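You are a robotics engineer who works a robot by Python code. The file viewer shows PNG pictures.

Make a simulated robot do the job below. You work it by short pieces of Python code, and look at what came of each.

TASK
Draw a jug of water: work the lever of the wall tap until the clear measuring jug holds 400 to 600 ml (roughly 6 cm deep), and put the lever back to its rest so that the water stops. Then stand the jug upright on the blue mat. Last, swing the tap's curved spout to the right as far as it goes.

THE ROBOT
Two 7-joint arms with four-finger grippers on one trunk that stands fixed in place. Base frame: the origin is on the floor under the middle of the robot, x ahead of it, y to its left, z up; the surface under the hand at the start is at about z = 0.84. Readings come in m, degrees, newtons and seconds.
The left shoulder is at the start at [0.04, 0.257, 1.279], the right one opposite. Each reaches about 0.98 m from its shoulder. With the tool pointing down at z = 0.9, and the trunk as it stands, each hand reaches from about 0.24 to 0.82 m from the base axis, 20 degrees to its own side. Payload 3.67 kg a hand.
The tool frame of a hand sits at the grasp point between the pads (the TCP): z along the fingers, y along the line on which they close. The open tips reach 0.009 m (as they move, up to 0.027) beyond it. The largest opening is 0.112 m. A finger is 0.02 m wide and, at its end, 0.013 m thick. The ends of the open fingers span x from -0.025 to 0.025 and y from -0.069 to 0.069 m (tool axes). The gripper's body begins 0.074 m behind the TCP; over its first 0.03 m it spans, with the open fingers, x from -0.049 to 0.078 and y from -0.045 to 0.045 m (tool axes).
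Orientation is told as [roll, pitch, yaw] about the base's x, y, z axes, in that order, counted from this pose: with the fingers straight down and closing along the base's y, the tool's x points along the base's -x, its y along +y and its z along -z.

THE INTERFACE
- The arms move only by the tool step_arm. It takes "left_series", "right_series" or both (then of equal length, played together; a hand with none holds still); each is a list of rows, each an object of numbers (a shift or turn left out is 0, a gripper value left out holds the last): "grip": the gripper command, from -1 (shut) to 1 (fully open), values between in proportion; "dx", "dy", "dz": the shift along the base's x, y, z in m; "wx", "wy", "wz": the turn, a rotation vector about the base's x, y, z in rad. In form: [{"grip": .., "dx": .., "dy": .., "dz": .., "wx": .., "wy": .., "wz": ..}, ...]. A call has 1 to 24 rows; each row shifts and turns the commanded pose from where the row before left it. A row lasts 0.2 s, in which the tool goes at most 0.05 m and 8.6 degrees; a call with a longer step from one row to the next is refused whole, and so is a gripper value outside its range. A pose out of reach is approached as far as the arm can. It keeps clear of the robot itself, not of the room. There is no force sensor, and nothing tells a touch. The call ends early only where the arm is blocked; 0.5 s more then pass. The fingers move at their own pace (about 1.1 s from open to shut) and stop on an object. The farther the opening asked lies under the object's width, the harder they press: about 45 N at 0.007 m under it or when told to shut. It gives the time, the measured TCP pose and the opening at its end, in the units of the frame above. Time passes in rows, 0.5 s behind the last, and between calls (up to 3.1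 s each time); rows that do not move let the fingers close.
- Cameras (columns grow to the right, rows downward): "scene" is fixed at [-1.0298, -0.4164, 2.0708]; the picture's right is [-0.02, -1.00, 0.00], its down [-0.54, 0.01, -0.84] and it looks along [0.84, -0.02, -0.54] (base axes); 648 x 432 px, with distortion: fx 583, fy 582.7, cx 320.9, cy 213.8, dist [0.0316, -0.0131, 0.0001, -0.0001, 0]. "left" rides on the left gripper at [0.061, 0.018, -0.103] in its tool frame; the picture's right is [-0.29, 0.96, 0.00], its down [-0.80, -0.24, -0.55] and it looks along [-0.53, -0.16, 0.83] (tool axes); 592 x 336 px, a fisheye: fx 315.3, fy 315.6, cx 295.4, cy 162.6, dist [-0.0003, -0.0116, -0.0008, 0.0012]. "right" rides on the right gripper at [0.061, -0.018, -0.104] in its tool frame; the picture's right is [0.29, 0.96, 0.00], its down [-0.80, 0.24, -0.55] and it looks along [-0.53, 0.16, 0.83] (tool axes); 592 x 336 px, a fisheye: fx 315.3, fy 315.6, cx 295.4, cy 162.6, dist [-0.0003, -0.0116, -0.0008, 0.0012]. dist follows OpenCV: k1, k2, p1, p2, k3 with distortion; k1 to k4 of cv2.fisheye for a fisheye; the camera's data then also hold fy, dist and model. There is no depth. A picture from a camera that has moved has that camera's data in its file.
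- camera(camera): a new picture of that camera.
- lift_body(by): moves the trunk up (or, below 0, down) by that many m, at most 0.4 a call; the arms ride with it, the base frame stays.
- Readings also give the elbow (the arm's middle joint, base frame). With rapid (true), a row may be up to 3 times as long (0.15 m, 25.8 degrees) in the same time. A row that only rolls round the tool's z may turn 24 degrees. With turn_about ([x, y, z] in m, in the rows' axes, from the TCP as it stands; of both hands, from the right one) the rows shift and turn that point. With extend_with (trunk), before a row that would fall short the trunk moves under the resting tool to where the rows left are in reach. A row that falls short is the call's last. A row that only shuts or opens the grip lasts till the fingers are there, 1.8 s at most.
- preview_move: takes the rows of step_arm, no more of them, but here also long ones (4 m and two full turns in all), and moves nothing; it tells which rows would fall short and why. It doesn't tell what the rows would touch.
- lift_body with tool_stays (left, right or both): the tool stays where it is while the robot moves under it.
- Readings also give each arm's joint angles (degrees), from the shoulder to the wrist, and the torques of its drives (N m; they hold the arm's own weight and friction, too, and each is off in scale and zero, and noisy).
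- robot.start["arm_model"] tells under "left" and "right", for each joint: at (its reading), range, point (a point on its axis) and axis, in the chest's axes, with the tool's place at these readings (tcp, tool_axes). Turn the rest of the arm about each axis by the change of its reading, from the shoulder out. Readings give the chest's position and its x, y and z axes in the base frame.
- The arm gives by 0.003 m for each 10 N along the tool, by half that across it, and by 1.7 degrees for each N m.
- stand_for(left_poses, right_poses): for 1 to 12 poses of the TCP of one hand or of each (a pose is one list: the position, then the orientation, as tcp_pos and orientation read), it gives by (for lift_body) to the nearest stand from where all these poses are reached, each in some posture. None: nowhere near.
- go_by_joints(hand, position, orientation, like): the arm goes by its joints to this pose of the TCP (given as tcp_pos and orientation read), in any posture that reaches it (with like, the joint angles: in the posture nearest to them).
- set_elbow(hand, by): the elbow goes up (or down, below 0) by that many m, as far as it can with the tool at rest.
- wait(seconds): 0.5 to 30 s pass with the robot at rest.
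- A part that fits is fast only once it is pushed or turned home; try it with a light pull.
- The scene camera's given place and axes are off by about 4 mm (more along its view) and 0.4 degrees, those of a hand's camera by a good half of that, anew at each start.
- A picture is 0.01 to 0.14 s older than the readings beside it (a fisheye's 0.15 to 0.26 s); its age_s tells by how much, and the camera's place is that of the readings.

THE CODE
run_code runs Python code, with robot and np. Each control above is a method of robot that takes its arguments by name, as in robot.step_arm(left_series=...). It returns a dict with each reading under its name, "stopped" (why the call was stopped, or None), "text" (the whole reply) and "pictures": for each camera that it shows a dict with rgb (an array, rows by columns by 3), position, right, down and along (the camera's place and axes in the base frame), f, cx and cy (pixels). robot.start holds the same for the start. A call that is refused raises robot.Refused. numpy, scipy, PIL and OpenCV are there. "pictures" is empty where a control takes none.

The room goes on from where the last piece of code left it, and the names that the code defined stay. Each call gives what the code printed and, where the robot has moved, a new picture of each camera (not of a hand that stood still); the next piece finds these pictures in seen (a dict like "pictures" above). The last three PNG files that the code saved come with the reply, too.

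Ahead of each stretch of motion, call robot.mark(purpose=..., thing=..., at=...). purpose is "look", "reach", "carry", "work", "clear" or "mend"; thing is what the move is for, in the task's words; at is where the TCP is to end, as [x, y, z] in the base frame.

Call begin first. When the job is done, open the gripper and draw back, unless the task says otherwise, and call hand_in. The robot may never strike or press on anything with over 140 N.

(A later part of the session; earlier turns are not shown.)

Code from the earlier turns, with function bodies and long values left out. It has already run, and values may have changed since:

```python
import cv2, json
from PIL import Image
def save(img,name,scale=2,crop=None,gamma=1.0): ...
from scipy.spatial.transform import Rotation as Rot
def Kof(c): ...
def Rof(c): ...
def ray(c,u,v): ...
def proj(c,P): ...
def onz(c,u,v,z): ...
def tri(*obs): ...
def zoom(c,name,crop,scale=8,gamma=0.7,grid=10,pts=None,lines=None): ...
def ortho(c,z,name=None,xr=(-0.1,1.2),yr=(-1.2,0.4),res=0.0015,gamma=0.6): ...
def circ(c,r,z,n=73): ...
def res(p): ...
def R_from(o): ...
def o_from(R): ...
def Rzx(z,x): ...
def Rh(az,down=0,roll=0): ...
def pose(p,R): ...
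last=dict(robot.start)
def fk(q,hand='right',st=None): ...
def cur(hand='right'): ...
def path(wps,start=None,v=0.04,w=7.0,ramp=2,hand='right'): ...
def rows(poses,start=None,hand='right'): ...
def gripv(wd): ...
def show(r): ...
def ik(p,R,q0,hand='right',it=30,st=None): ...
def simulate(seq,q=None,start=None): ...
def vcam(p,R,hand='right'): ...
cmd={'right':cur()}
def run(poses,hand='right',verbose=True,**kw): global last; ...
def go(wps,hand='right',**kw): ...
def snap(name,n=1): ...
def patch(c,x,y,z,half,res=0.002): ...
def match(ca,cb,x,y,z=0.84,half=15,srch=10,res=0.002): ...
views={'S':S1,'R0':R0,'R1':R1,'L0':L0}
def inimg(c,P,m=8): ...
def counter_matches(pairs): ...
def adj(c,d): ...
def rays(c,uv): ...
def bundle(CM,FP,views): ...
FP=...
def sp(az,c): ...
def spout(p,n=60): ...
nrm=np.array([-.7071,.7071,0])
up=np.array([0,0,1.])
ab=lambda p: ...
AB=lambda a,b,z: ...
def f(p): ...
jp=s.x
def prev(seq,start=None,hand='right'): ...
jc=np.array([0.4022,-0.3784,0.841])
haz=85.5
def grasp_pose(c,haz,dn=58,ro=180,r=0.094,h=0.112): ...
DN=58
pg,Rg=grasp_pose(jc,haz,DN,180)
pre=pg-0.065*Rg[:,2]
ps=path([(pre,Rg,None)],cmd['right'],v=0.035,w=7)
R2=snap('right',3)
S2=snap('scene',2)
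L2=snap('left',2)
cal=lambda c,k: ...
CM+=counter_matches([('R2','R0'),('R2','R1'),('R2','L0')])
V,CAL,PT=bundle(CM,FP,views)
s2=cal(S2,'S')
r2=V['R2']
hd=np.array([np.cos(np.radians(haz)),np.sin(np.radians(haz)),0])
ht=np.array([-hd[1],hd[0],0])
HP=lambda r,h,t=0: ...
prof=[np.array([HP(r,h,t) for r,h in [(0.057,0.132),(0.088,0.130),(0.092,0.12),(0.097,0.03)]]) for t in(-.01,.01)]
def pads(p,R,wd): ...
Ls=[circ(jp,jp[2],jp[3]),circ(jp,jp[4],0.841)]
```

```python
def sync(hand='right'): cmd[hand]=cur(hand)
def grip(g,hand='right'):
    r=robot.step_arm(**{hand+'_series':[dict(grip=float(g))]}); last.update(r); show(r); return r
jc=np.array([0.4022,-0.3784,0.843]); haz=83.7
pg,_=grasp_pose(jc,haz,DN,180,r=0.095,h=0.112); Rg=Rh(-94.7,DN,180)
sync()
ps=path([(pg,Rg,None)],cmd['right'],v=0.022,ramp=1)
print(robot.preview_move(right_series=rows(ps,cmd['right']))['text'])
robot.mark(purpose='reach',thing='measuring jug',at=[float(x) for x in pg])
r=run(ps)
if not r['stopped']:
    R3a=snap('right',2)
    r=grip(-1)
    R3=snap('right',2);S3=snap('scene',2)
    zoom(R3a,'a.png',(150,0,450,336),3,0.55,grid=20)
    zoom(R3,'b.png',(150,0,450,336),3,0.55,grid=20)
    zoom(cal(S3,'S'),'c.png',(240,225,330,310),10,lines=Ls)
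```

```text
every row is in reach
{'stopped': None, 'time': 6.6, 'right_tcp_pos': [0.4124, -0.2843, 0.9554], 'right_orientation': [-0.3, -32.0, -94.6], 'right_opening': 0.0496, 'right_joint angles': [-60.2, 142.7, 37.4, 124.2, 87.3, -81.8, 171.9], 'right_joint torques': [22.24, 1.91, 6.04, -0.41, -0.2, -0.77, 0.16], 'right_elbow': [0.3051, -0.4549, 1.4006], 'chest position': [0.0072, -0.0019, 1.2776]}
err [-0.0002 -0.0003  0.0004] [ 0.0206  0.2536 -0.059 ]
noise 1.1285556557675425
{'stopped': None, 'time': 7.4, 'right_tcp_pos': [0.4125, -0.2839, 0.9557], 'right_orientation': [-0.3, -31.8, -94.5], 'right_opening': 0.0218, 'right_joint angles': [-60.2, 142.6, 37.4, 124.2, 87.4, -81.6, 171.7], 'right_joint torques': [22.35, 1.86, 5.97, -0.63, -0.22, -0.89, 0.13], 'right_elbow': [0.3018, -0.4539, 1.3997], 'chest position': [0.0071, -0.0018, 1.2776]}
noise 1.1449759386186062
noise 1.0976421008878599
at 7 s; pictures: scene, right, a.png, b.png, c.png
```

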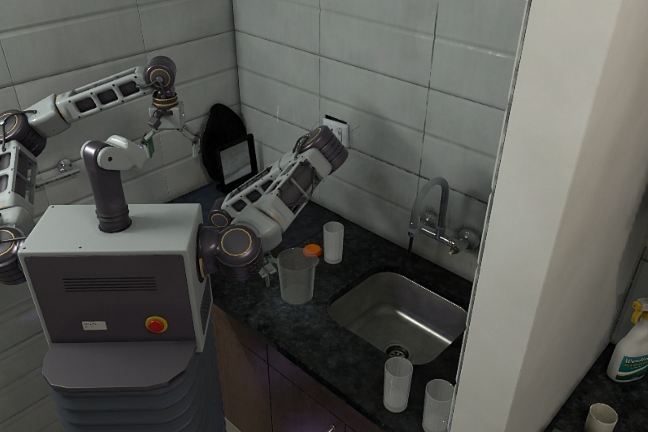

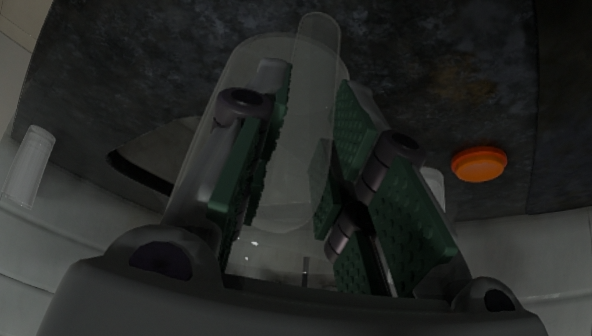

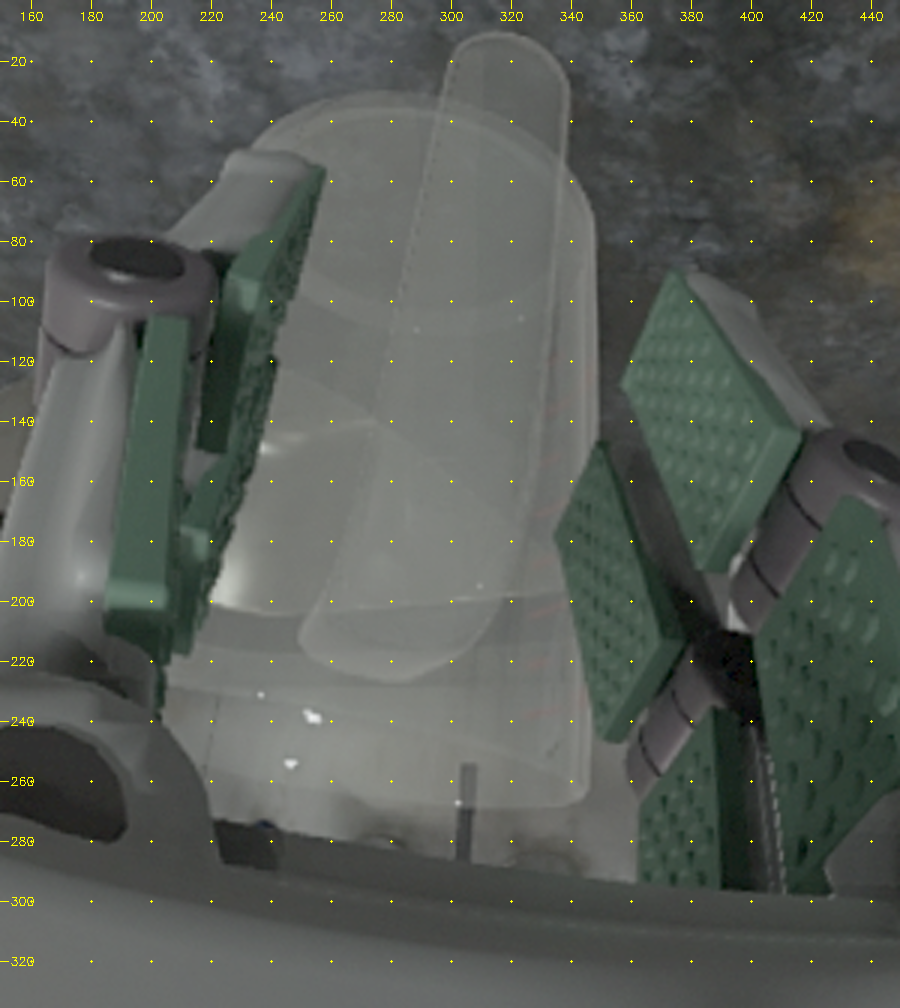

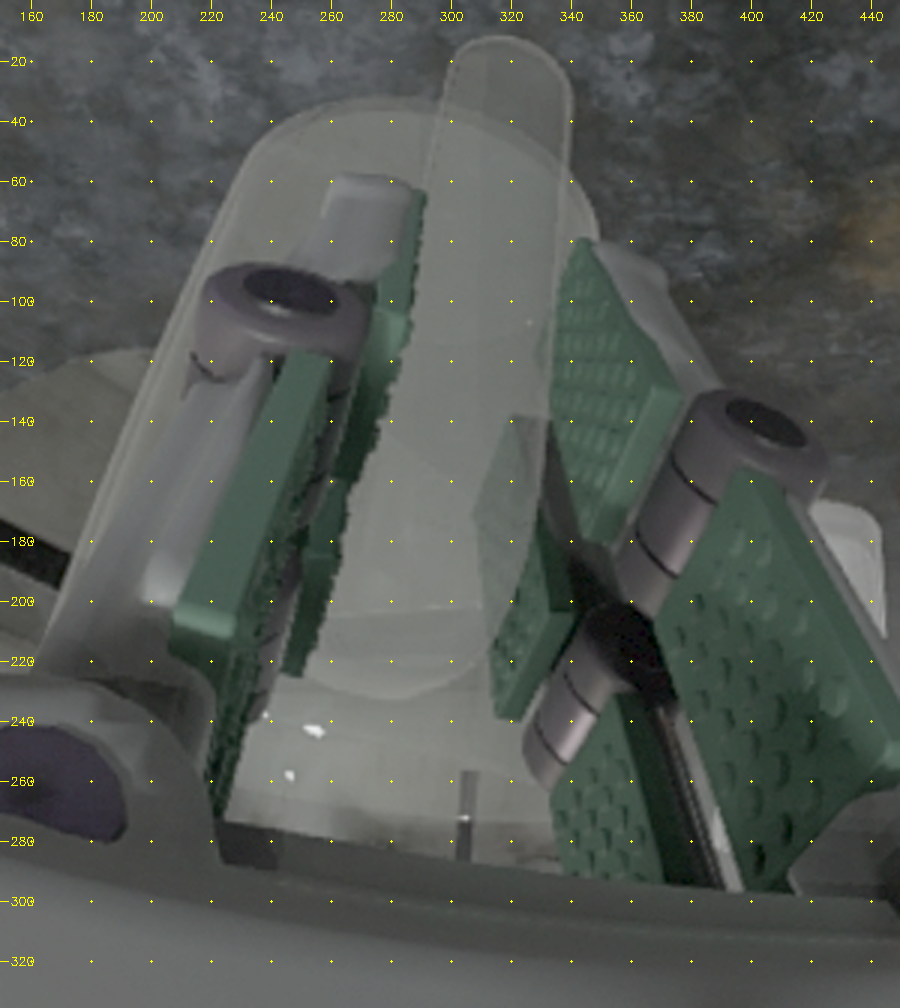

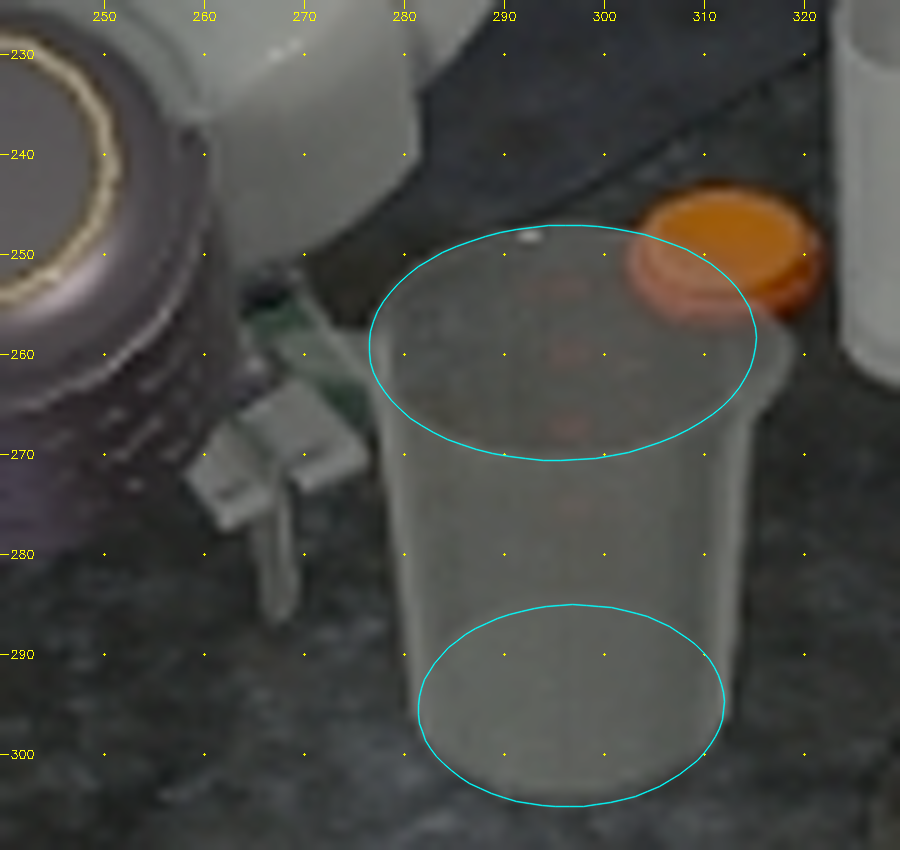

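```python
pG,RG=cur(); sync()
jrel=RG.T@(jc-pG)   # jug base centre in tool frame
def carry_pose(c,dyaw):
    R=Rot.from_euler('z',dyaw,degrees=True).as_matrix()@RG; return np.array(c)-R@jrel,R
cs=AB(.240,-.785,.660); print(cs)
DY=20
w=[(*carry_pose([0.400,-0.388,0.875],2),None),(*carry_pose([0.392,-0.50,0.895],9),None),(*carry_pose([0.385,-0.67,0.885],17),None),(*carry_pose([cs[0],cs[1]+0.004,0.83],DY),None),(*carry_pose([cs[0],cs[1],0.685],DY),None)]
ps=path(w,cmd['right'],v=0.032,w=6); print(len(ps))
for p,R,_ in ps: print(np.round(ab(p+R@jrel),3),end=' ')
t=robot.preview_move(right_series=rows(ps,cmd['right']))['text'];print(t)
if 'every row' in t:
    robot.mark(purpose='carry',thing='measuring jug',at=[float(x) for x in carry_pose(cs,DY)[0]])
    r=run(ps)
    R4=snap('right',4);S4=snap('scene',4);L4=snap('left',4)
    p,R=cur(); c=p+R@jrel; print(c,ab(c))
    Lj=[circ(c,jp[2],c[2]+0.145),circ(c,0.05,c[2]),np.array([[.379,-.721,z] for z in np.linspace(.66,1.11,10)])]
    zoom(cal(R4,'R'),'a.png',(100,0,500,336),3,0.55,grid=20,lines=Lj)
    zoom(cal(S4,'S'),'b.png',(330,230,470,375),7,lines=Lj)
    zoom(cal(L4,'L'),'c.png',(0,0,150,160),6,lines=Lj)
```

```text
[ 0.3854 -0.7248  0.66  ]
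19
[-0.015 -0.553  0.855] [-0.009 -0.557  0.874] [ 0.007 -0.57   0.884] [ 0.032 -0.591  0.891] [ 0.06  -0.615  0.894] [ 0.084 -0.638  0.895] [ 0.109 -0.659  0.894] [ 0.134 -0.682  0.893] [ 0.158 -0.704  0.891] [ 0.18  -0.725  0.889] [ 0.2   -0.744  0.885] [ 0.22  -0.763  0.871] [ 0.235 -0.779  0.843] [ 0.238 -0.783  0.815] [ 0.239 -0.784  0.786] [ 0.239 -0.784  0.755] [ 0.24  -0.785  0.721] [ 0.24  -0.785  0.697] [ 0.24  -0.785  0.685] every row is in reach
{'stopped': None, 'time': 12.1, 'right_tcp_pos': [0.365, -0.6332, 0.7967], 'right_orientation': [-0.1, -31.8, -74.5], 'right_opening': 0.0218, 'right_joint angles': [-4.5, 93.0, -41.9, 109.8, 36.2, -58.1, 123.8], 'right_joint torques': [11.19, 20.96, 6.79, 1.5, -0.75, -0.57, 0.15], 'right_elbow': [0.0653, -0.6096, 1.2728], 'chest position': [0.0047, -0.0028, 1.2777]}
err [ 0.0023 -0.0007 -0.001 ] [ 0.0454 -0.1638  0.1054]
noise 1.682331042760248
noise 1.09572464966796
noise 1.9848136457969268
[ 0.3881 -0.7254  0.684 ] [ 0.2385 -0.7874  0.684 ]
at 12 s; pictures: scene, right, a.png, b.png, c.png
```

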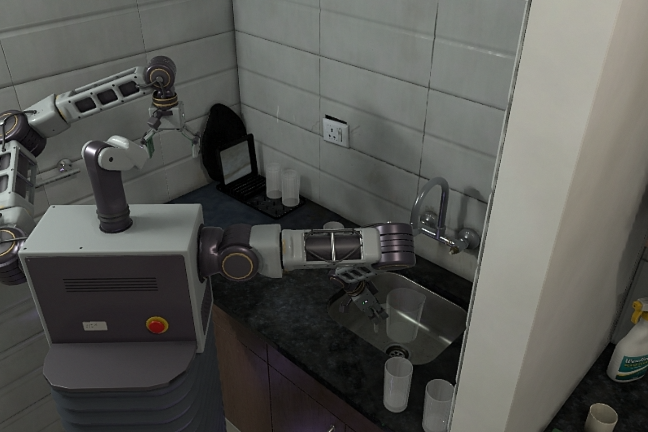

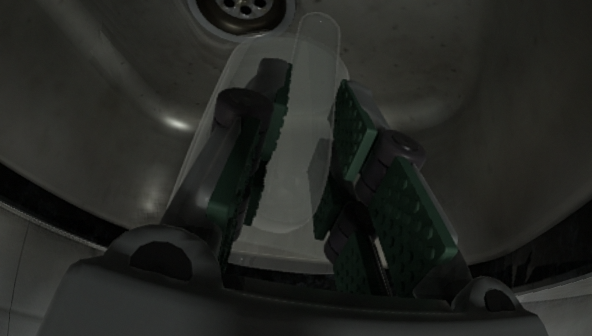

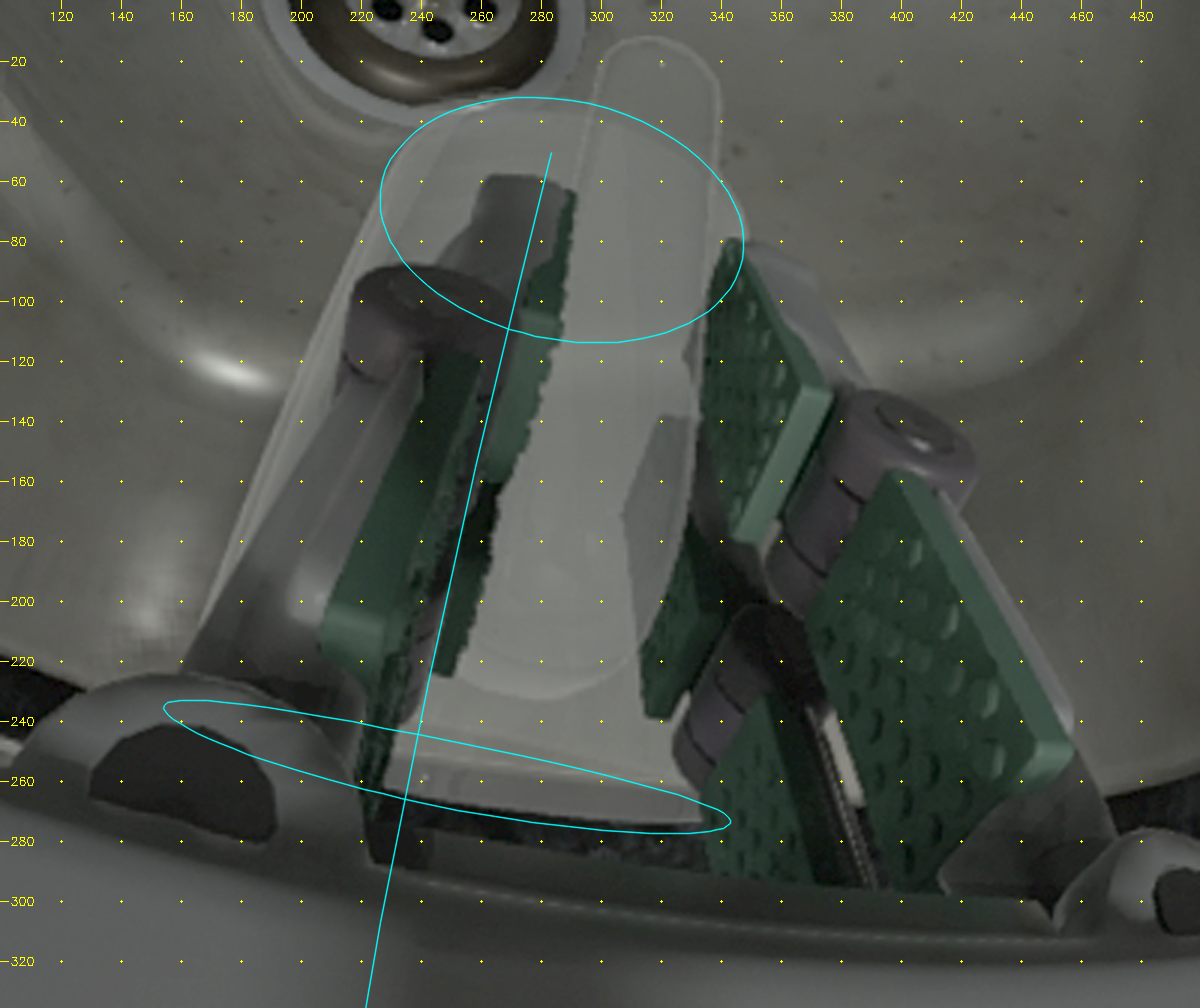

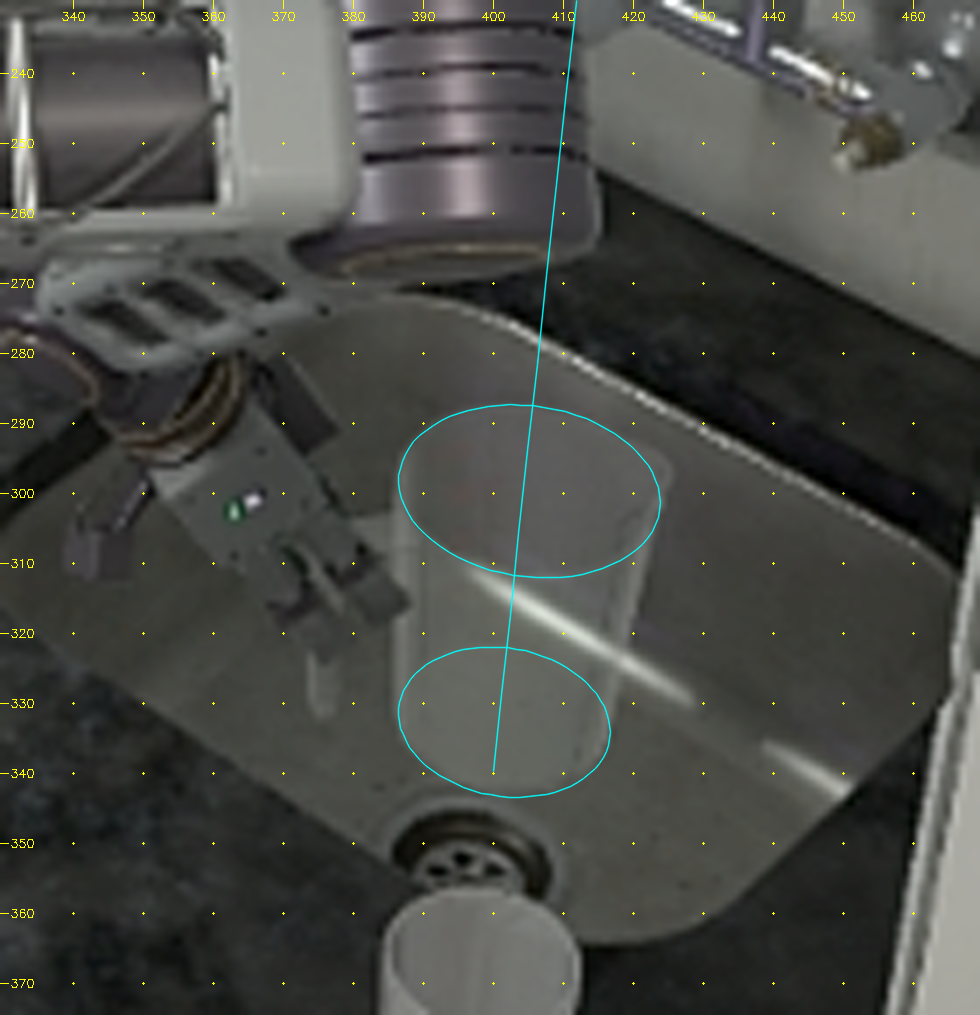

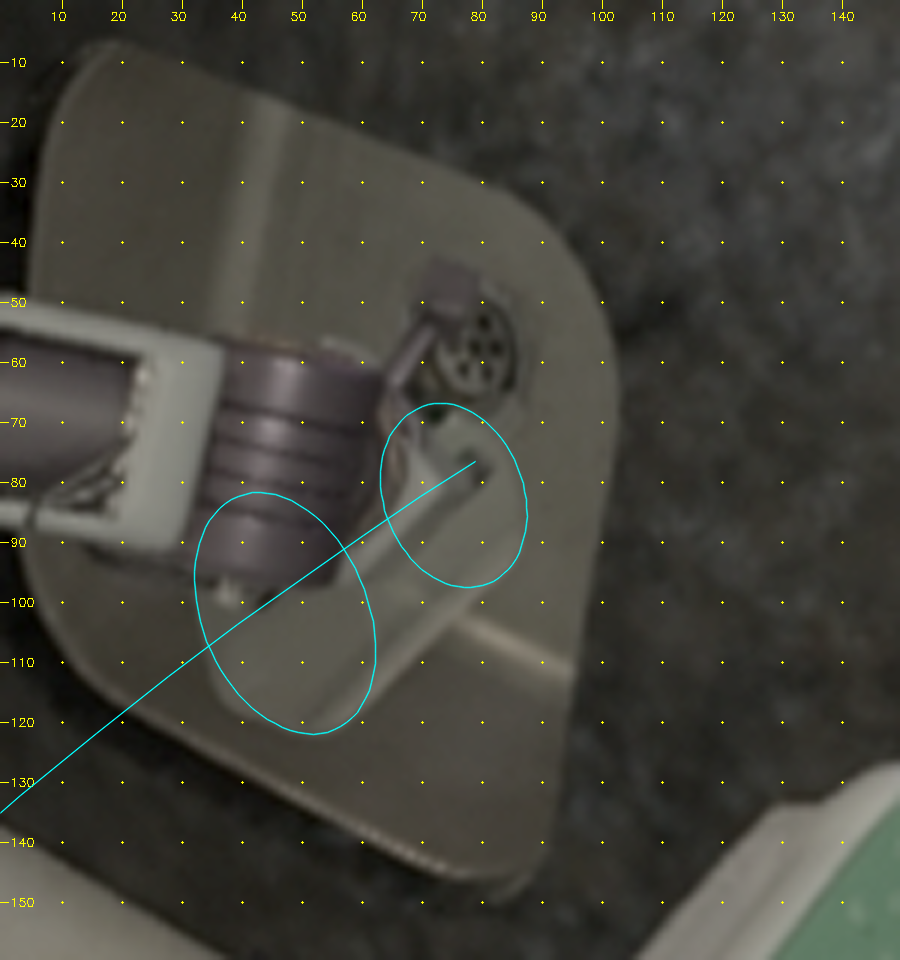

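```python
r4=cal(R4,'R'); r1=V['R1']; s1=V['S']
def op(c,z,xr=(.2,.52),yr=(-.88,-.56),res=0.0008):
    xs=np.arange(xr[1],xr[0],-res); ys=np.arange(yr[1],yr[0],-res); X,Y=np.meshgrid(xs,ys,indexing='ij')
    uv=proj(c,np.c_[X.ravel(),Y.ravel(),np.full(X.size,z)]).astype(np.float32).reshape(X.shape+(2,))
    a=cv2.remap(c['rgb'].astype(np.float32).mean(2),uv[...,0],uv[...,1],cv2.INTER_CUBIC)
    b=cv2.GaussianBlur(a,(0,0),2.0); return (b/np.maximum(cv2.GaussianBlur(a,(0,0),8),1)-1)
ims=[op(c,.66) for c in (r4,r1,s1)]
Image.fromarray(cv2.resize(np.clip(128+np.hstack(ims)*3000,0,255).astype(np.uint8),None,fx=1.4,fy=1.4)).save('a.png')
print('drain ring R4',[ (z,np.round([np.hypot(*(onz(r4,u,v,z)[:2]-[.3252,-.7035])) for u,v in [(195,3),(210,22),(240,34),(270,24),(286,3)]],4)) for z in (.65,.654,.658,.662)])
```

```text
drain ring R4 [(0.65, array([0.0366, 0.0357, 0.0358, 0.0338, 0.0393])), (0.654, array([0.0343, 0.0319, 0.0321, 0.0325, 0.0402])), (0.658, array([0.0323, 0.0283, 0.0285, 0.0316, 0.0414])), (0.662, array([0.0306, 0.0247, 0.025 , 0.0311, 0.0427]))]
at 12 s; pictures: a.png
```

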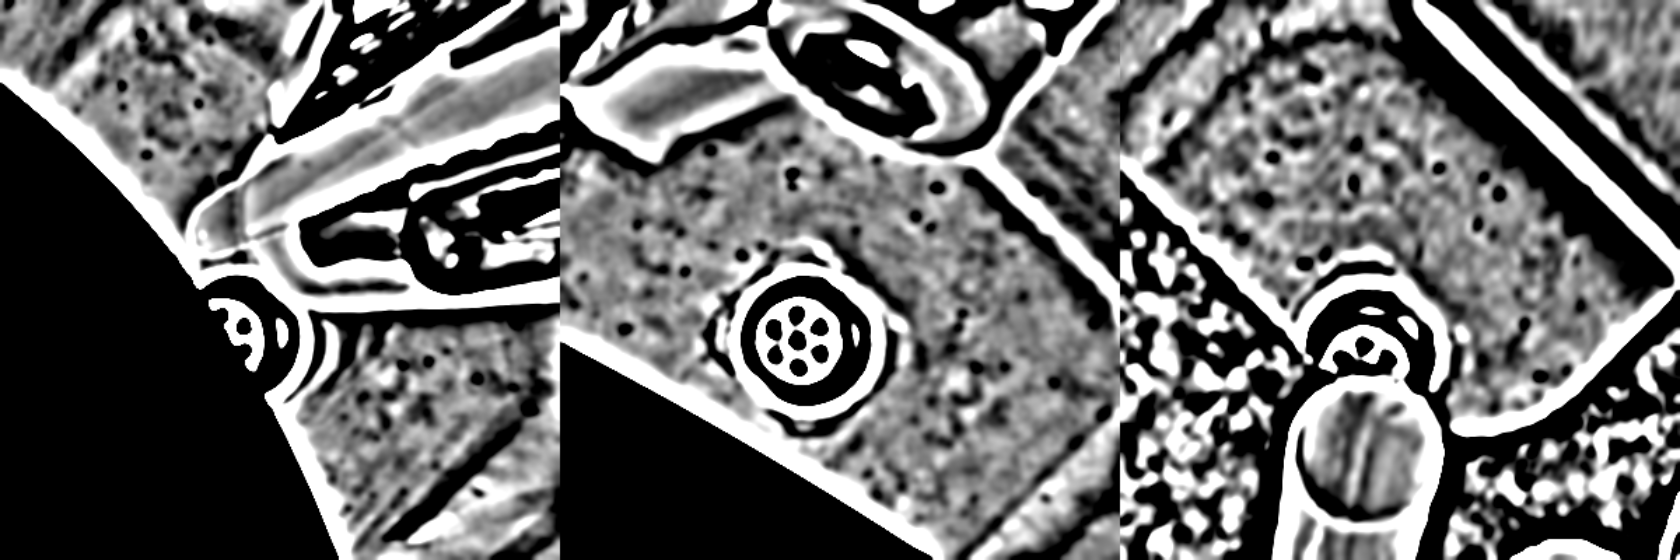

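```python
def o2pix(c,px,py,k):
    x=.52-(py/1.4)*.0008; y=-.56-((px-560*k)/1.4)*.0008; return (c,*proj(c,[x,y,.66])[0])
for t in [((146,155,0),(710,150,1),(1273,158,2)),((477,379,0),(1054,382,1)),((793,174,1),(1354,183,2)),((937,188,1),(1500,193,2)),((916,216,1),(1478,224,2)),((742,255,1),(1305,264,2)),((429,362,0),(1006,367,1)),((404,363,0),(976,368,1)),((199,103,0),(1326,108,2))]:
    p,e=tri(*[o2pix((r4,r1,s1)[k],px,py,k) for px,py,k in t]); print(p,e,round(np.hypot(p[0]-.325,p[1]+.703),3))
```

```text
[ 0.4355 -0.6479  0.6538] [0.0009, 0.0003, 0.0007] 0.123
[ 0.3019 -0.8499  0.6488] [0.0006, 0.0006] 0.149
[ 0.4212 -0.6951  0.6547] [0.0004, 0.0004] 0.096
[ 0.4131 -0.7777  0.6566] [0.0003, 0.0003] 0.116
[ 0.397  -0.7659  0.6553] [0.0002, 0.0002] 0.096
[ 0.3747 -0.6665  0.6543] [0.0002, 0.0002] 0.062
[ 0.3113 -0.8228  0.6474] [0.0014, 0.0014] 0.121
[ 0.3108 -0.8035  0.6505] [0.0014, 0.0014] 0.102
[ 0.4669 -0.6792  0.6521] [0.0001, 0.0001] 0.144
at 12 s; pictures: none, as the robot has not moved
```

```python
sync(); p,R=cur(); c=p+R@jrel
tgt=np.array([cs[0],cs[1],0.654]); d=tgt-c
robot.mark(purpose='carry',thing='measuring jug',at=[float(x) for x in p+d])
r=run([(p+d*f,R,None) for f in (0.35,0.68,0.9,1.0)])
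R5=snap('right',3); p,R=cur(); print(p+R@jrel)
A=np.hstack([R4['rgb'][:200,180:400],R5['rgb'][:200,180:400]]); save(A,'a.png',3.5,None,0.5)
```

```text
{'stopped': None, 'time': 13.1, 'right_tcp_pos': [0.361, -0.6312, 0.7668], 'right_orientation': [-0.2, -31.8, -74.5], 'right_opening': 0.0218, 'right_joint angles': [-5.1, 88.3, -42.4, 106.6, 32.7, -58.1, 123.7], 'right_joint torques': [11.05, 20.75, 7.05, 1.84, -0.89, -0.6, 0.12], 'right_elbow': [0.06, -0.6066, 1.2427], 'chest position': [0.0046, -0.0027, 1.2777]}
err [-0.0012  0.0014  0.0001] [-0.0227  0.0819 -0.0527]
noise 2.097631081628979
[ 0.3839 -0.7235  0.6541]
at 13 s; pictures: scene, right, a.png
```

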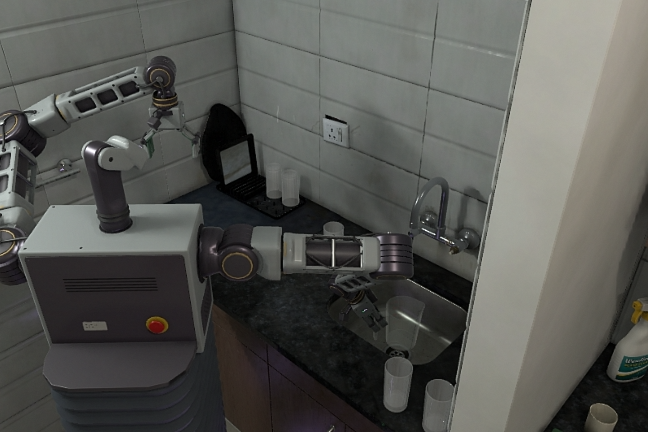

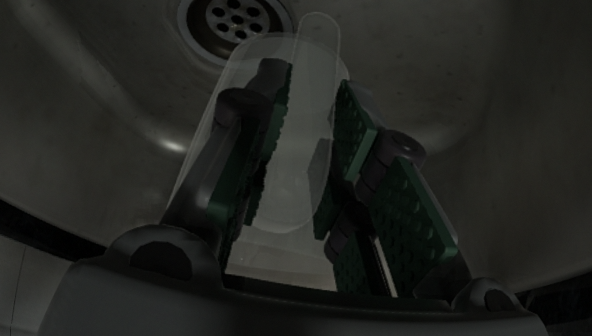

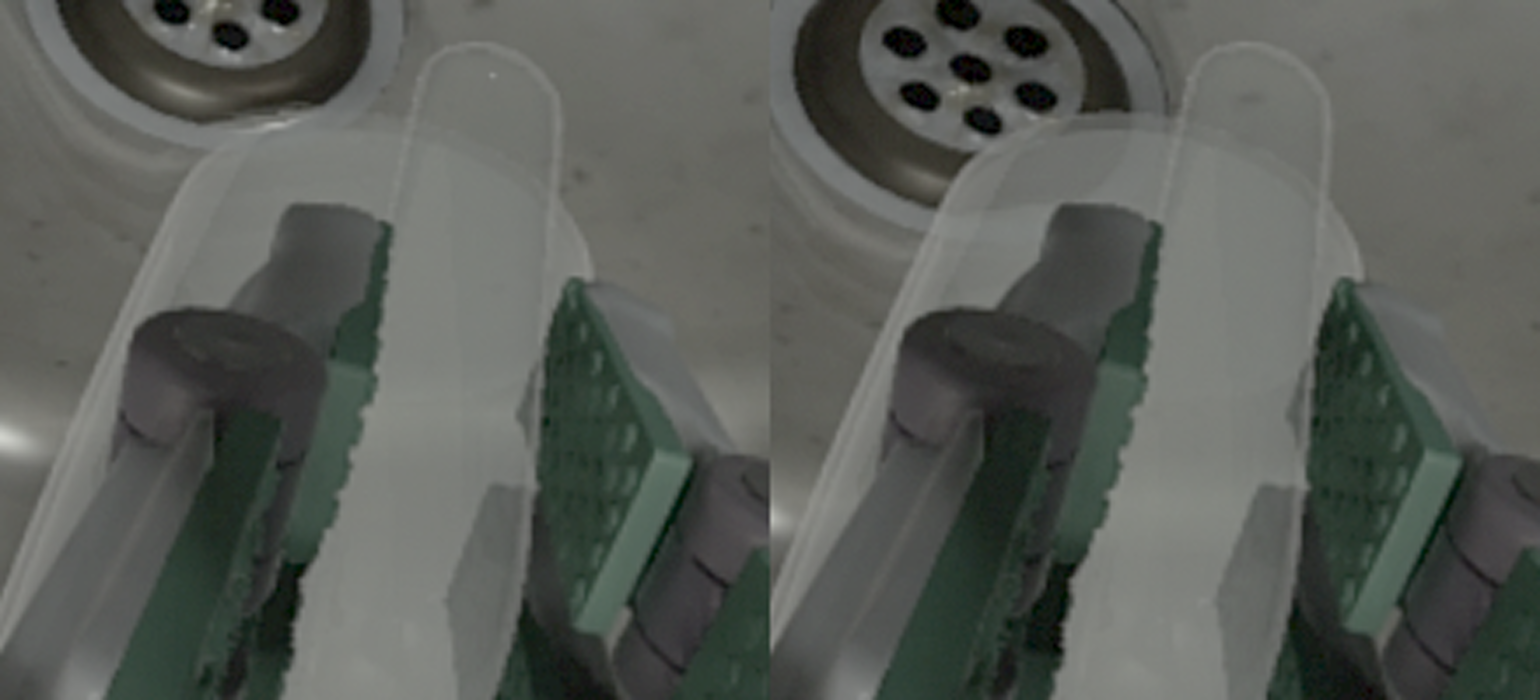

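```python
p,R=cmd['right']
r=run([(p+[0,0,-0.003],R,None)])
R6=snap('right',3); p,R=cur(); print(p+R@jrel)
A=np.hstack([R5['rgb'][:200,180:400],R6['rgb'][:200,180:400]]); save(A,'a.png',3.5,None,0.5)
```

```text
{'stopped': None, 'time': 13.7, 'right_tcp_pos': [0.3607, -0.6316, 0.7631], 'right_orientation': [-0.1, -32.1, -74.5], 'right_opening': 0.0218, 'right_joint angles': [-5.1, 87.8, -42.4, 106.4, 32.1, -58.4, 123.9], 'right_joint torques': [10.28, 18.36, 5.93, 1.76, -0.58, -0.29, 0.08], 'right_elbow': [0.0618, -0.6069, 1.24], 'chest position': [0.0044, -0.0024, 1.2777]}
err [-0.0015  0.001  -0.0006] [-0.2891 -0.0802 -0.    ]
noise 1.2343358166759835
[ 0.384  -0.7244  0.6509]
at 14 s; pictures: scene, a.png
```

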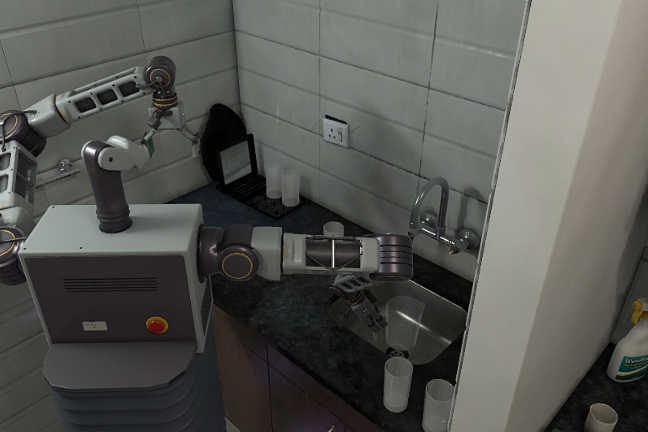

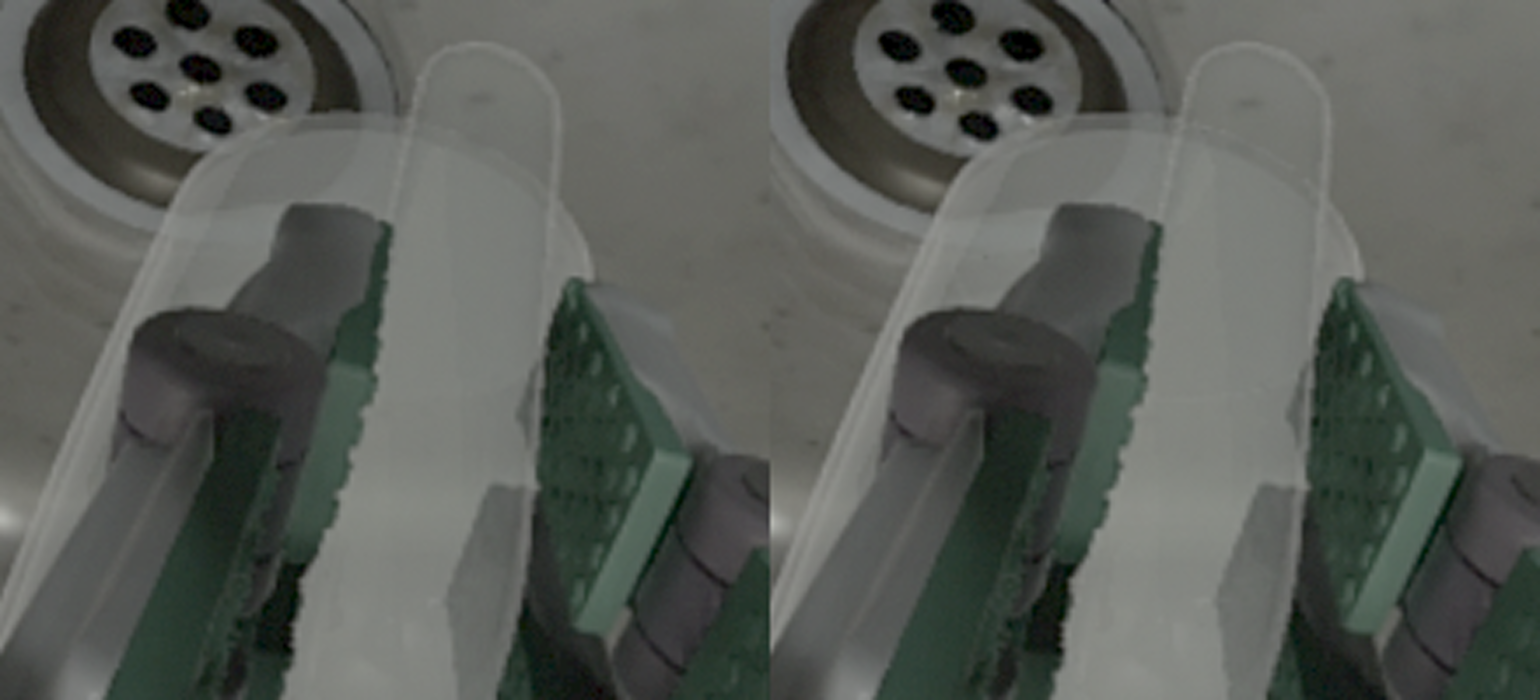

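```python
pS,RS=cur(); pS=pS+[0,0,0.0005]; cJ=pS+RS@jrel; print(cJ,ab(cJ))
Rl=Rh(-75,25,180); fwd=np.array([np.cos(np.radians(-75)),np.sin(np.radians(-75)),0])
lv=PT['levertip']+(PT['levertop']-PT['levertip'])*(0.945-PT['levertip'][2])/(PT['levertop'][2]-PT['levertip'][2])
pl=lv-0.005*fwd; prel=pl-0.06*Rl[:,2]; print(lv,pl,prel)
hdS=-(RS@jrel); hdS[2]=0; hdS/=np.linalg.norm(hdS)
p,R=cmd['right']
w=[(p+0.018*hdS+[0,0,0.055],R,None),(np.array([0.385,-0.618,0.92]),Rh(-75,45,180),gripv(0.04)),(prel,Rl,gripv(0.04))]
ps=path(w,cmd['right'],v=0.04,w=7); print(len(ps))
t=robot.preview_move(right_series=rows(ps,cmd['right']))['text'];print(t)
if 'every row' in t:
    robot.mark(purpose='clear',thing='measuring jug',at=[float(x) for x in w[0][0]])
    grip(gripv(0.05))
    robot.mark(purpose='reach',thing='lever of the wall tap',at=[float(x) for x in pl])
    r=run(ps)
    R7=snap('right',4);S7=snap('scene',6);L7=snap('left',6)
    Lj=[circ(cJ,jp[2],cJ[2]+0.145),circ(cJ,0.05,cJ[2]),np.array([[.379,-.721,z] for z in np.linspace(.66,1.11,10)])]
    zoom(cal(R7,'R'),'a.png',(100,0,500,336),3,0.55,grid=20,pts=[PT['hub'],PT['levertop'],PT['levertip'],lv])
    zoom(cal(S7,'S'),'b.png',(330,230,470,375),7,lines=Lj)
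    zoom(cal(L7,'L'),'c.png',(0,0,150,160),6,lines=Lj)
```

```text
[ 0.384  -0.7244  0.6514] [ 0.2407 -0.7837  0.6514]
[ 0.5056 -0.7478  0.945 ] [ 0.5043 -0.743   0.945 ] [ 0.4903 -0.6905  0.9704]
10
every row is in reach
{'stopped': None, 'time': 14.5, 'right_tcp_pos': [0.3608, -0.6306, 0.7635], 'right_orientation': [-0.2, -31.9, -74.5], 'right_opening': 0.0506, 'right_joint angles': [-5.0, 87.7, -42.4, 106.3, 32.0, -58.5, 123.8], 'right_joint torques': [10.46, 20.27, 6.31, 2.03, -0.6, -0.42, 0.12], 'right_elbow': [0.0607, -0.6072, 1.2401], 'chest position': [0.0045, -0.0025, 1.2777]}
{'stopped': None, 'time': 17.0, 'right_tcp_pos': [0.4897, -0.6888, 0.9702], 'right_orientation': [-0.1, -65.1, -74.9], 'right_opening': 0.0406, 'right_joint angles': [4.5, 80.6, -28.0, 106.1, 9.1, -87.6, 110.4], 'right_joint torques': [14.7, 20.29, 9.96, 2.9, -1.47, -0.42, 0.13], 'right_elbow': [0.073, -0.6002, 1.2089], 'chest position': [0.0051, -0.0025, 1.2777]}
err [-0.0006  0.0017 -0.0002] [-0.1075  0.0148  0.0093]
noise 5.564191797608351
noise 1.096258304308503
noise 1.149836337016032
at 17 s; pictures: scene, right, a.png, b.png, c.png
```

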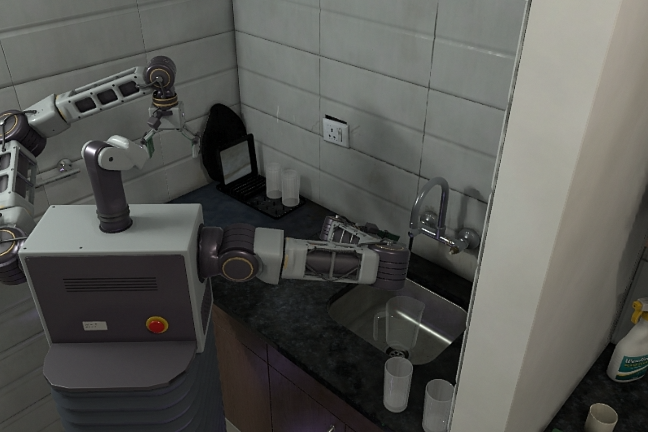

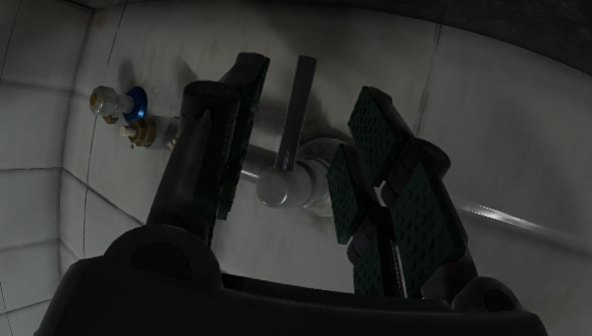

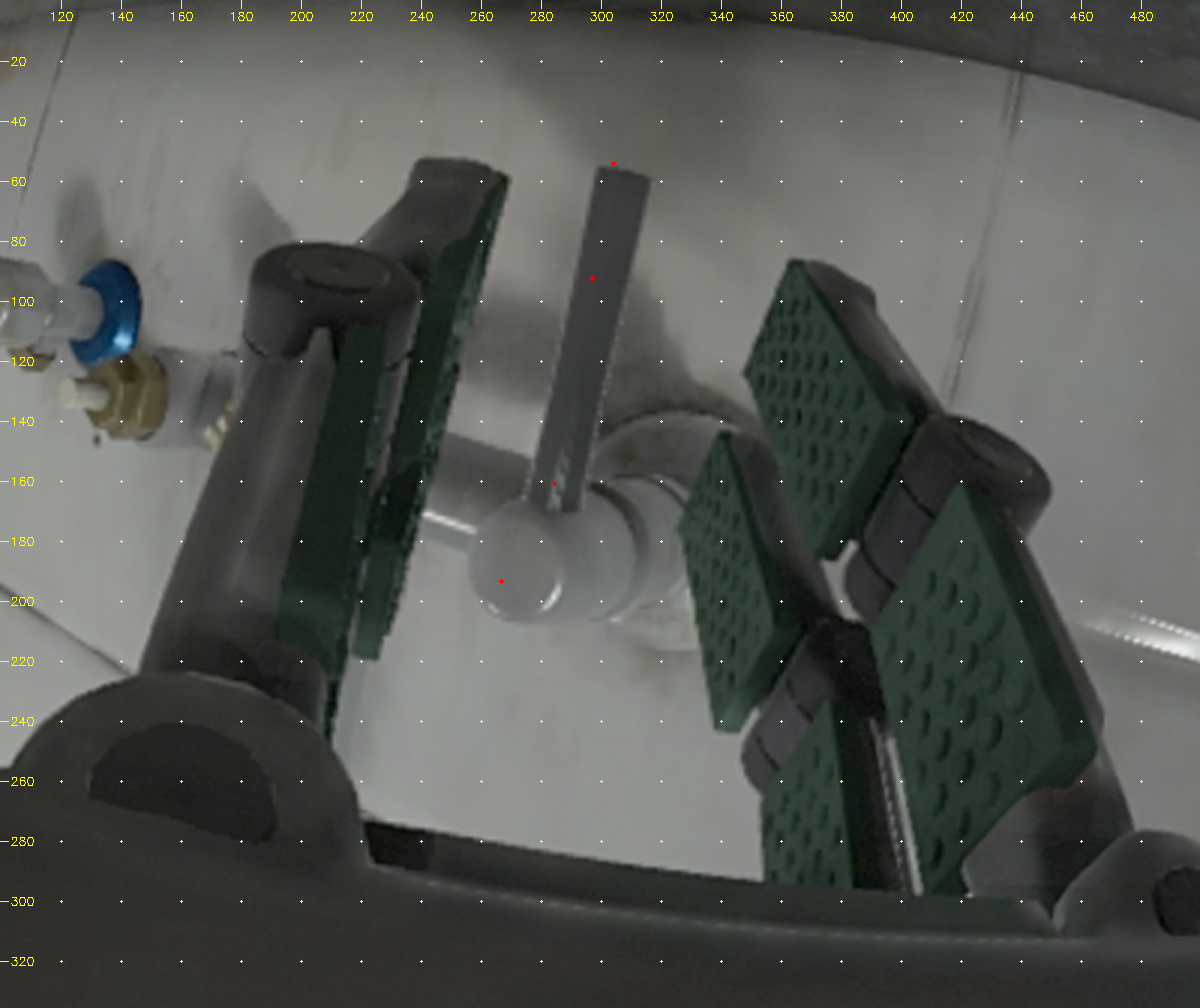

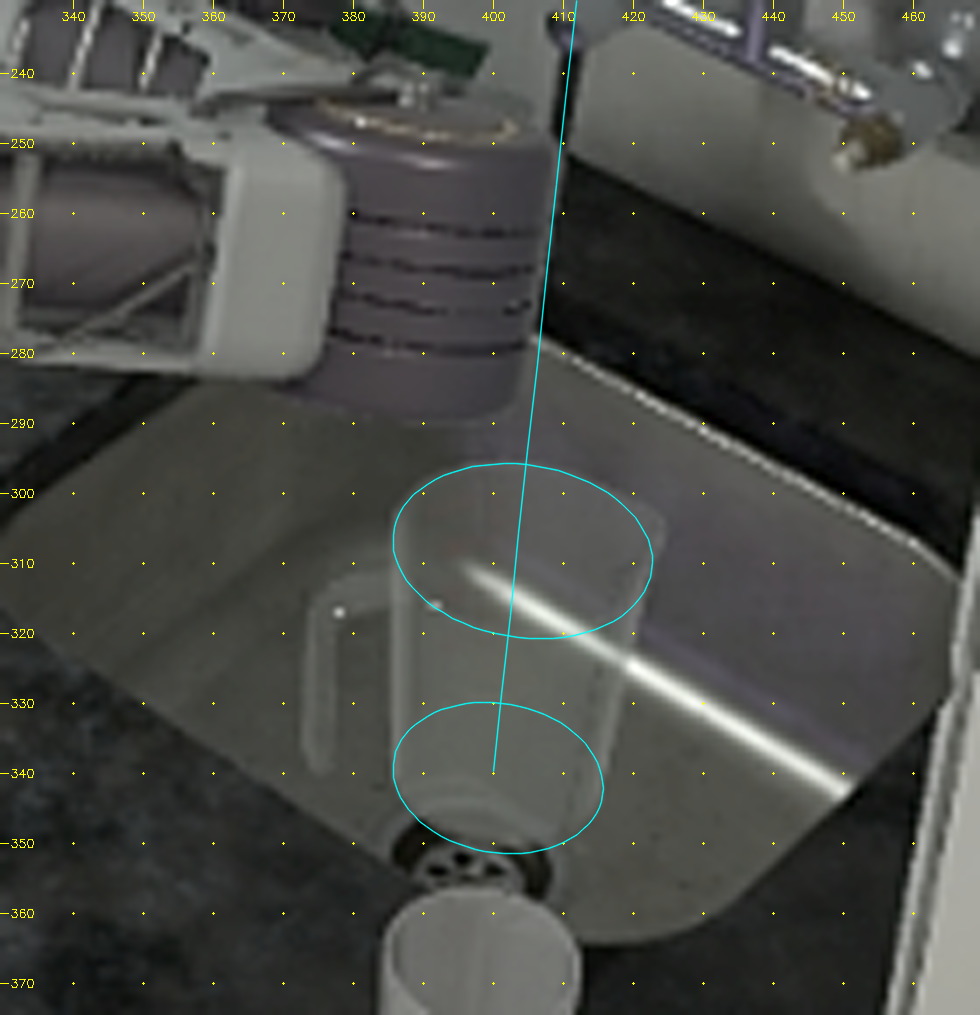

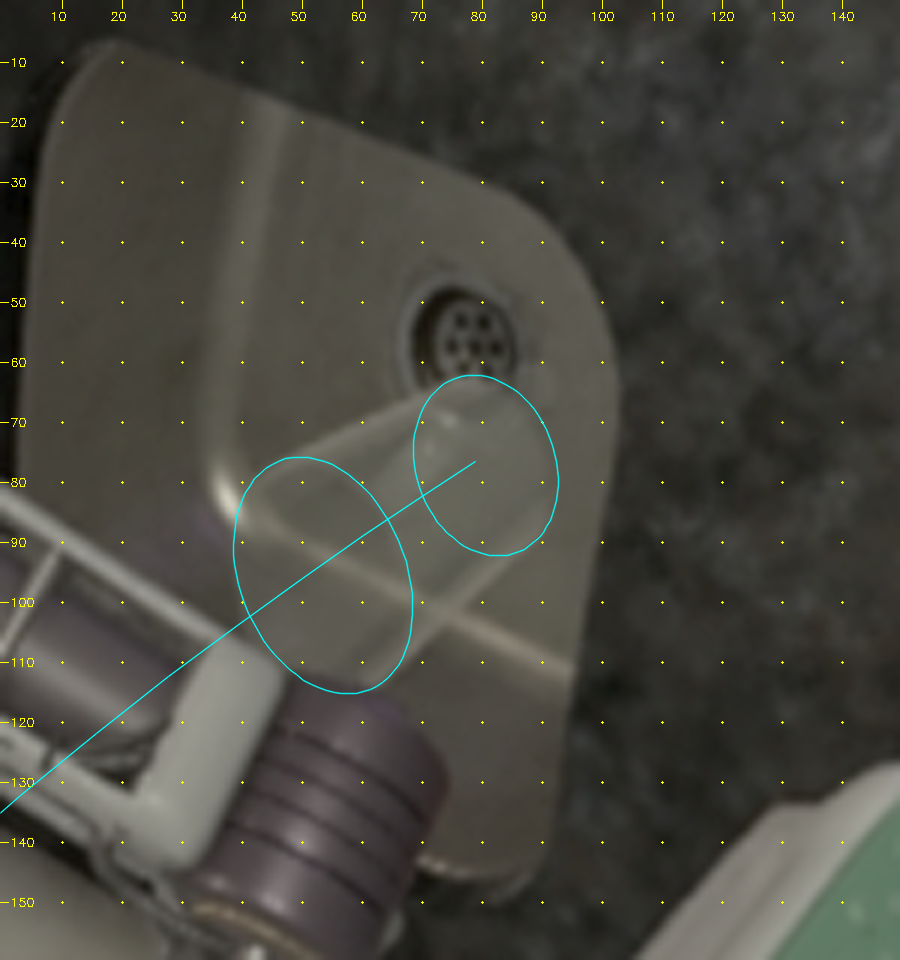

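```python
R7=snap('right',4); views['R7']=R7
zoom(R7,'a.png',(240,40,340,220),6,0.5)
FP2=dict(FP)
FP2['hub']=FP['hub']+[('R7',272,187.5)]
FP2['levertip']=FP['levertip']+[('R7',307,57.5)]
FP2['spindle']=FP['spindle']+[('R7',122,130),('R2',246.5,264)]
FP2['drain']=FP['drain']+[('R5',237.5,19.5)]; views['R5']=R5
FP2.pop('tip')
V,CAL,PT2=bundle(CM,FP2,views)
for k in PT2: print(k,ab(PT2[k]))
r7=V['R7']
for u,v in [(307,57.5),(301,92),(293,130),(285.5,165)]:
    o,d=ray(r7,u,v); print([np.round(ab(o+d*((b-o@nrm)/(d@nrm))),4).tolist() for b in(-.883,-.888,-.893)])
```

```text
noise 2.1431391623337777
counter z 0.8431478471437146
S [-0.0373 -0.1544  0.2065] [ 0.0008 -0.0042  0.0014]
R [ 0.206  -0.1451 -0.1425] [-0.0011 -0.0005  0.0032]
L [ 0.1157 -0.1171  0.1244] [-0.001  -0.0004 -0.0035]
drain (array([ 0.3263, -0.7021,  0.6433]), [0.5, 0.2, 0.4, 0.6])
hub (array([ 0.5047, -0.7471,  1.0016]), [0.8, 0.3, 0.6, 0.5])
spindle (array([ 0.4022, -0.8523,  1.0025]), [0.5, 1.3, 0.2, 1.7])
collar (array([ 0.4901, -0.8345,  1.0402]), [1.0, 0.6, 1.1])
levertip (array([ 0.5044, -0.7458,  0.924 ]), [1.2, 0.9, 0.3, 0.4])
levertop (array([ 0.5107, -0.7508,  0.9848]), [0.2, 0.9, 0.5])
drain [ 0.2657 -0.7271  0.6433]
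hub [ 0.1714 -0.8851  1.0016]
spindle [ 0.3182 -0.8871  1.0025]
collar [ 0.2435 -0.9366  1.0402]
levertip [ 0.1707 -0.884   0.924 ]
levertop [ 0.1698 -0.892   0.9848]
[[0.1699, -0.883, 0.9249], [0.1721, -0.888, 0.9238], [0.1743, -0.893, 0.9227]]
[[0.1679, -0.883, 0.9447], [0.17, -0.888, 0.9442], [0.1721, -0.893, 0.9437]]
[[0.1666, -0.883, 0.966], [0.1686, -0.888, 0.9662], [0.1707, -0.893, 0.9664]]
[[0.1655, -0.883, 0.9857], [0.1675, -0.888, 0.9865], [0.1695, -0.893, 0.9873]]
at 17 s; pictures: a.png
```

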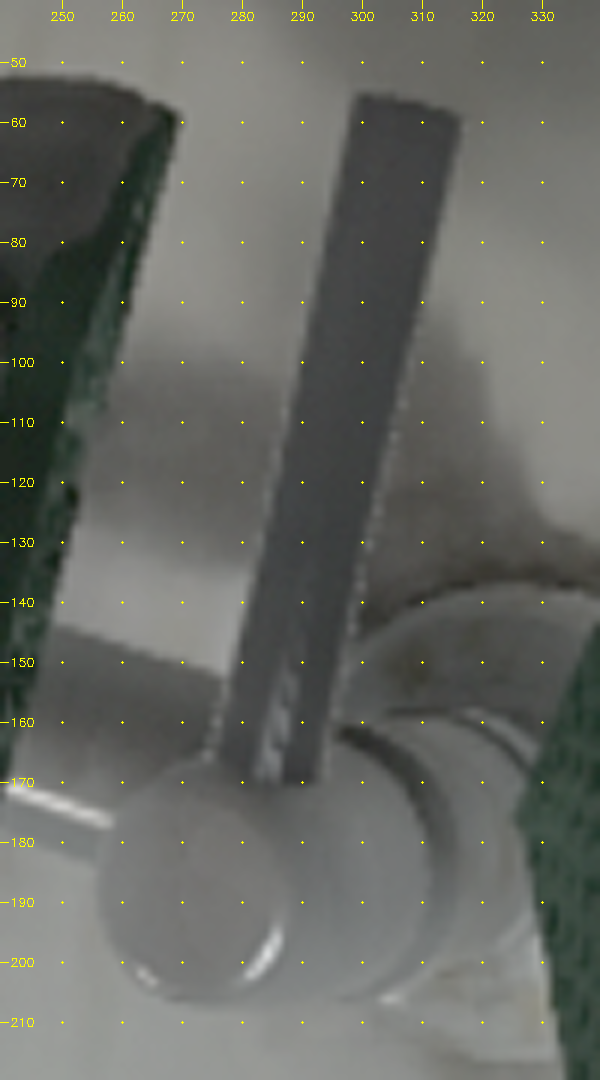

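```python
AX=AB(0.171,-0.888,1.002); lv=AB(0.1705,-0.888,0.945); pl=lv-0.005*fwd
sync()
robot.mark(purpose='reach',thing='lever of the wall tap',at=[float(x) for x in pl])
r=go([(pl,Rl,gripv(0.03))],v=0.025,ramp=1)
R8a=snap('right',2);R8a=snap('right',2)
zoom(cal(R8a,'R'),'a.png',(200,0,400,300),3,0.5,grid=20,pts=[AX,lv],lines=pads(*cur(),last['right_opening']))
p,R=cur(); print('lever in tool',R.T@(lv-p))
if abs((R.T@(lv-p))[1])<0.002:
    grip(gripv(0.006))
    R8=snap('right',2);S8=snap('scene',6);L8=snap('left',6)
    zoom(cal(R8,'R'),'b.png',(200,0,400,300),3,0.5,grid=20,pts=[AX,lv])
    zoom(cal(S8,'S'),'c.png',(330,210,470,375),6)
```

```text
{'stopped': None, 'time': 18.3, 'right_tcp_pos': [0.505, -0.7425, 0.9451], 'right_orientation': [-0.2, -65.1, -74.7], 'right_opening': 0.0303, 'right_joint angles': [6.2, 76.7, -28.2, 95.4, 6.4, -79.5, 107.2], 'right_joint torques': [14.48, 21.48, 9.47, 2.95, -1.46, -0.31, 0.18], 'right_elbow': [0.0777, -0.5959, 1.1835], 'chest position': [0.005, -0.0026, 1.2777]}
err [-0.0011  0.0011  0.0001] [-0.1186  0.0553  0.1187]
noise 3.4702036701474337
noise 2.1676331663198214
lever in tool [-0.0026  0.0007  0.0058]
{'stopped': None, 'time': 18.8, 'right_tcp_pos': [0.5069, -0.7402, 0.9458], 'right_orientation': [-0.9, -65.0, -74.1], 'right_opening': 0.0107, 'right_joint angles': [6.4, 76.6, -28.2, 95.5, 6.6, -79.6, 106.8], 'right_joint torques': [14.37, 22.13, 9.47, 2.0, -1.33, -0.82, 0.28], 'right_elbow': [0.0777, -0.5959, 1.1835], 'chest position': [0.0057, -0.0021, 1.2768]}
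noise 4.749256595362407
noise 1.096976140421269
noise 1.2779850337501493
at 19 s; pictures: scene, right, a.png, b.png, c.png
```

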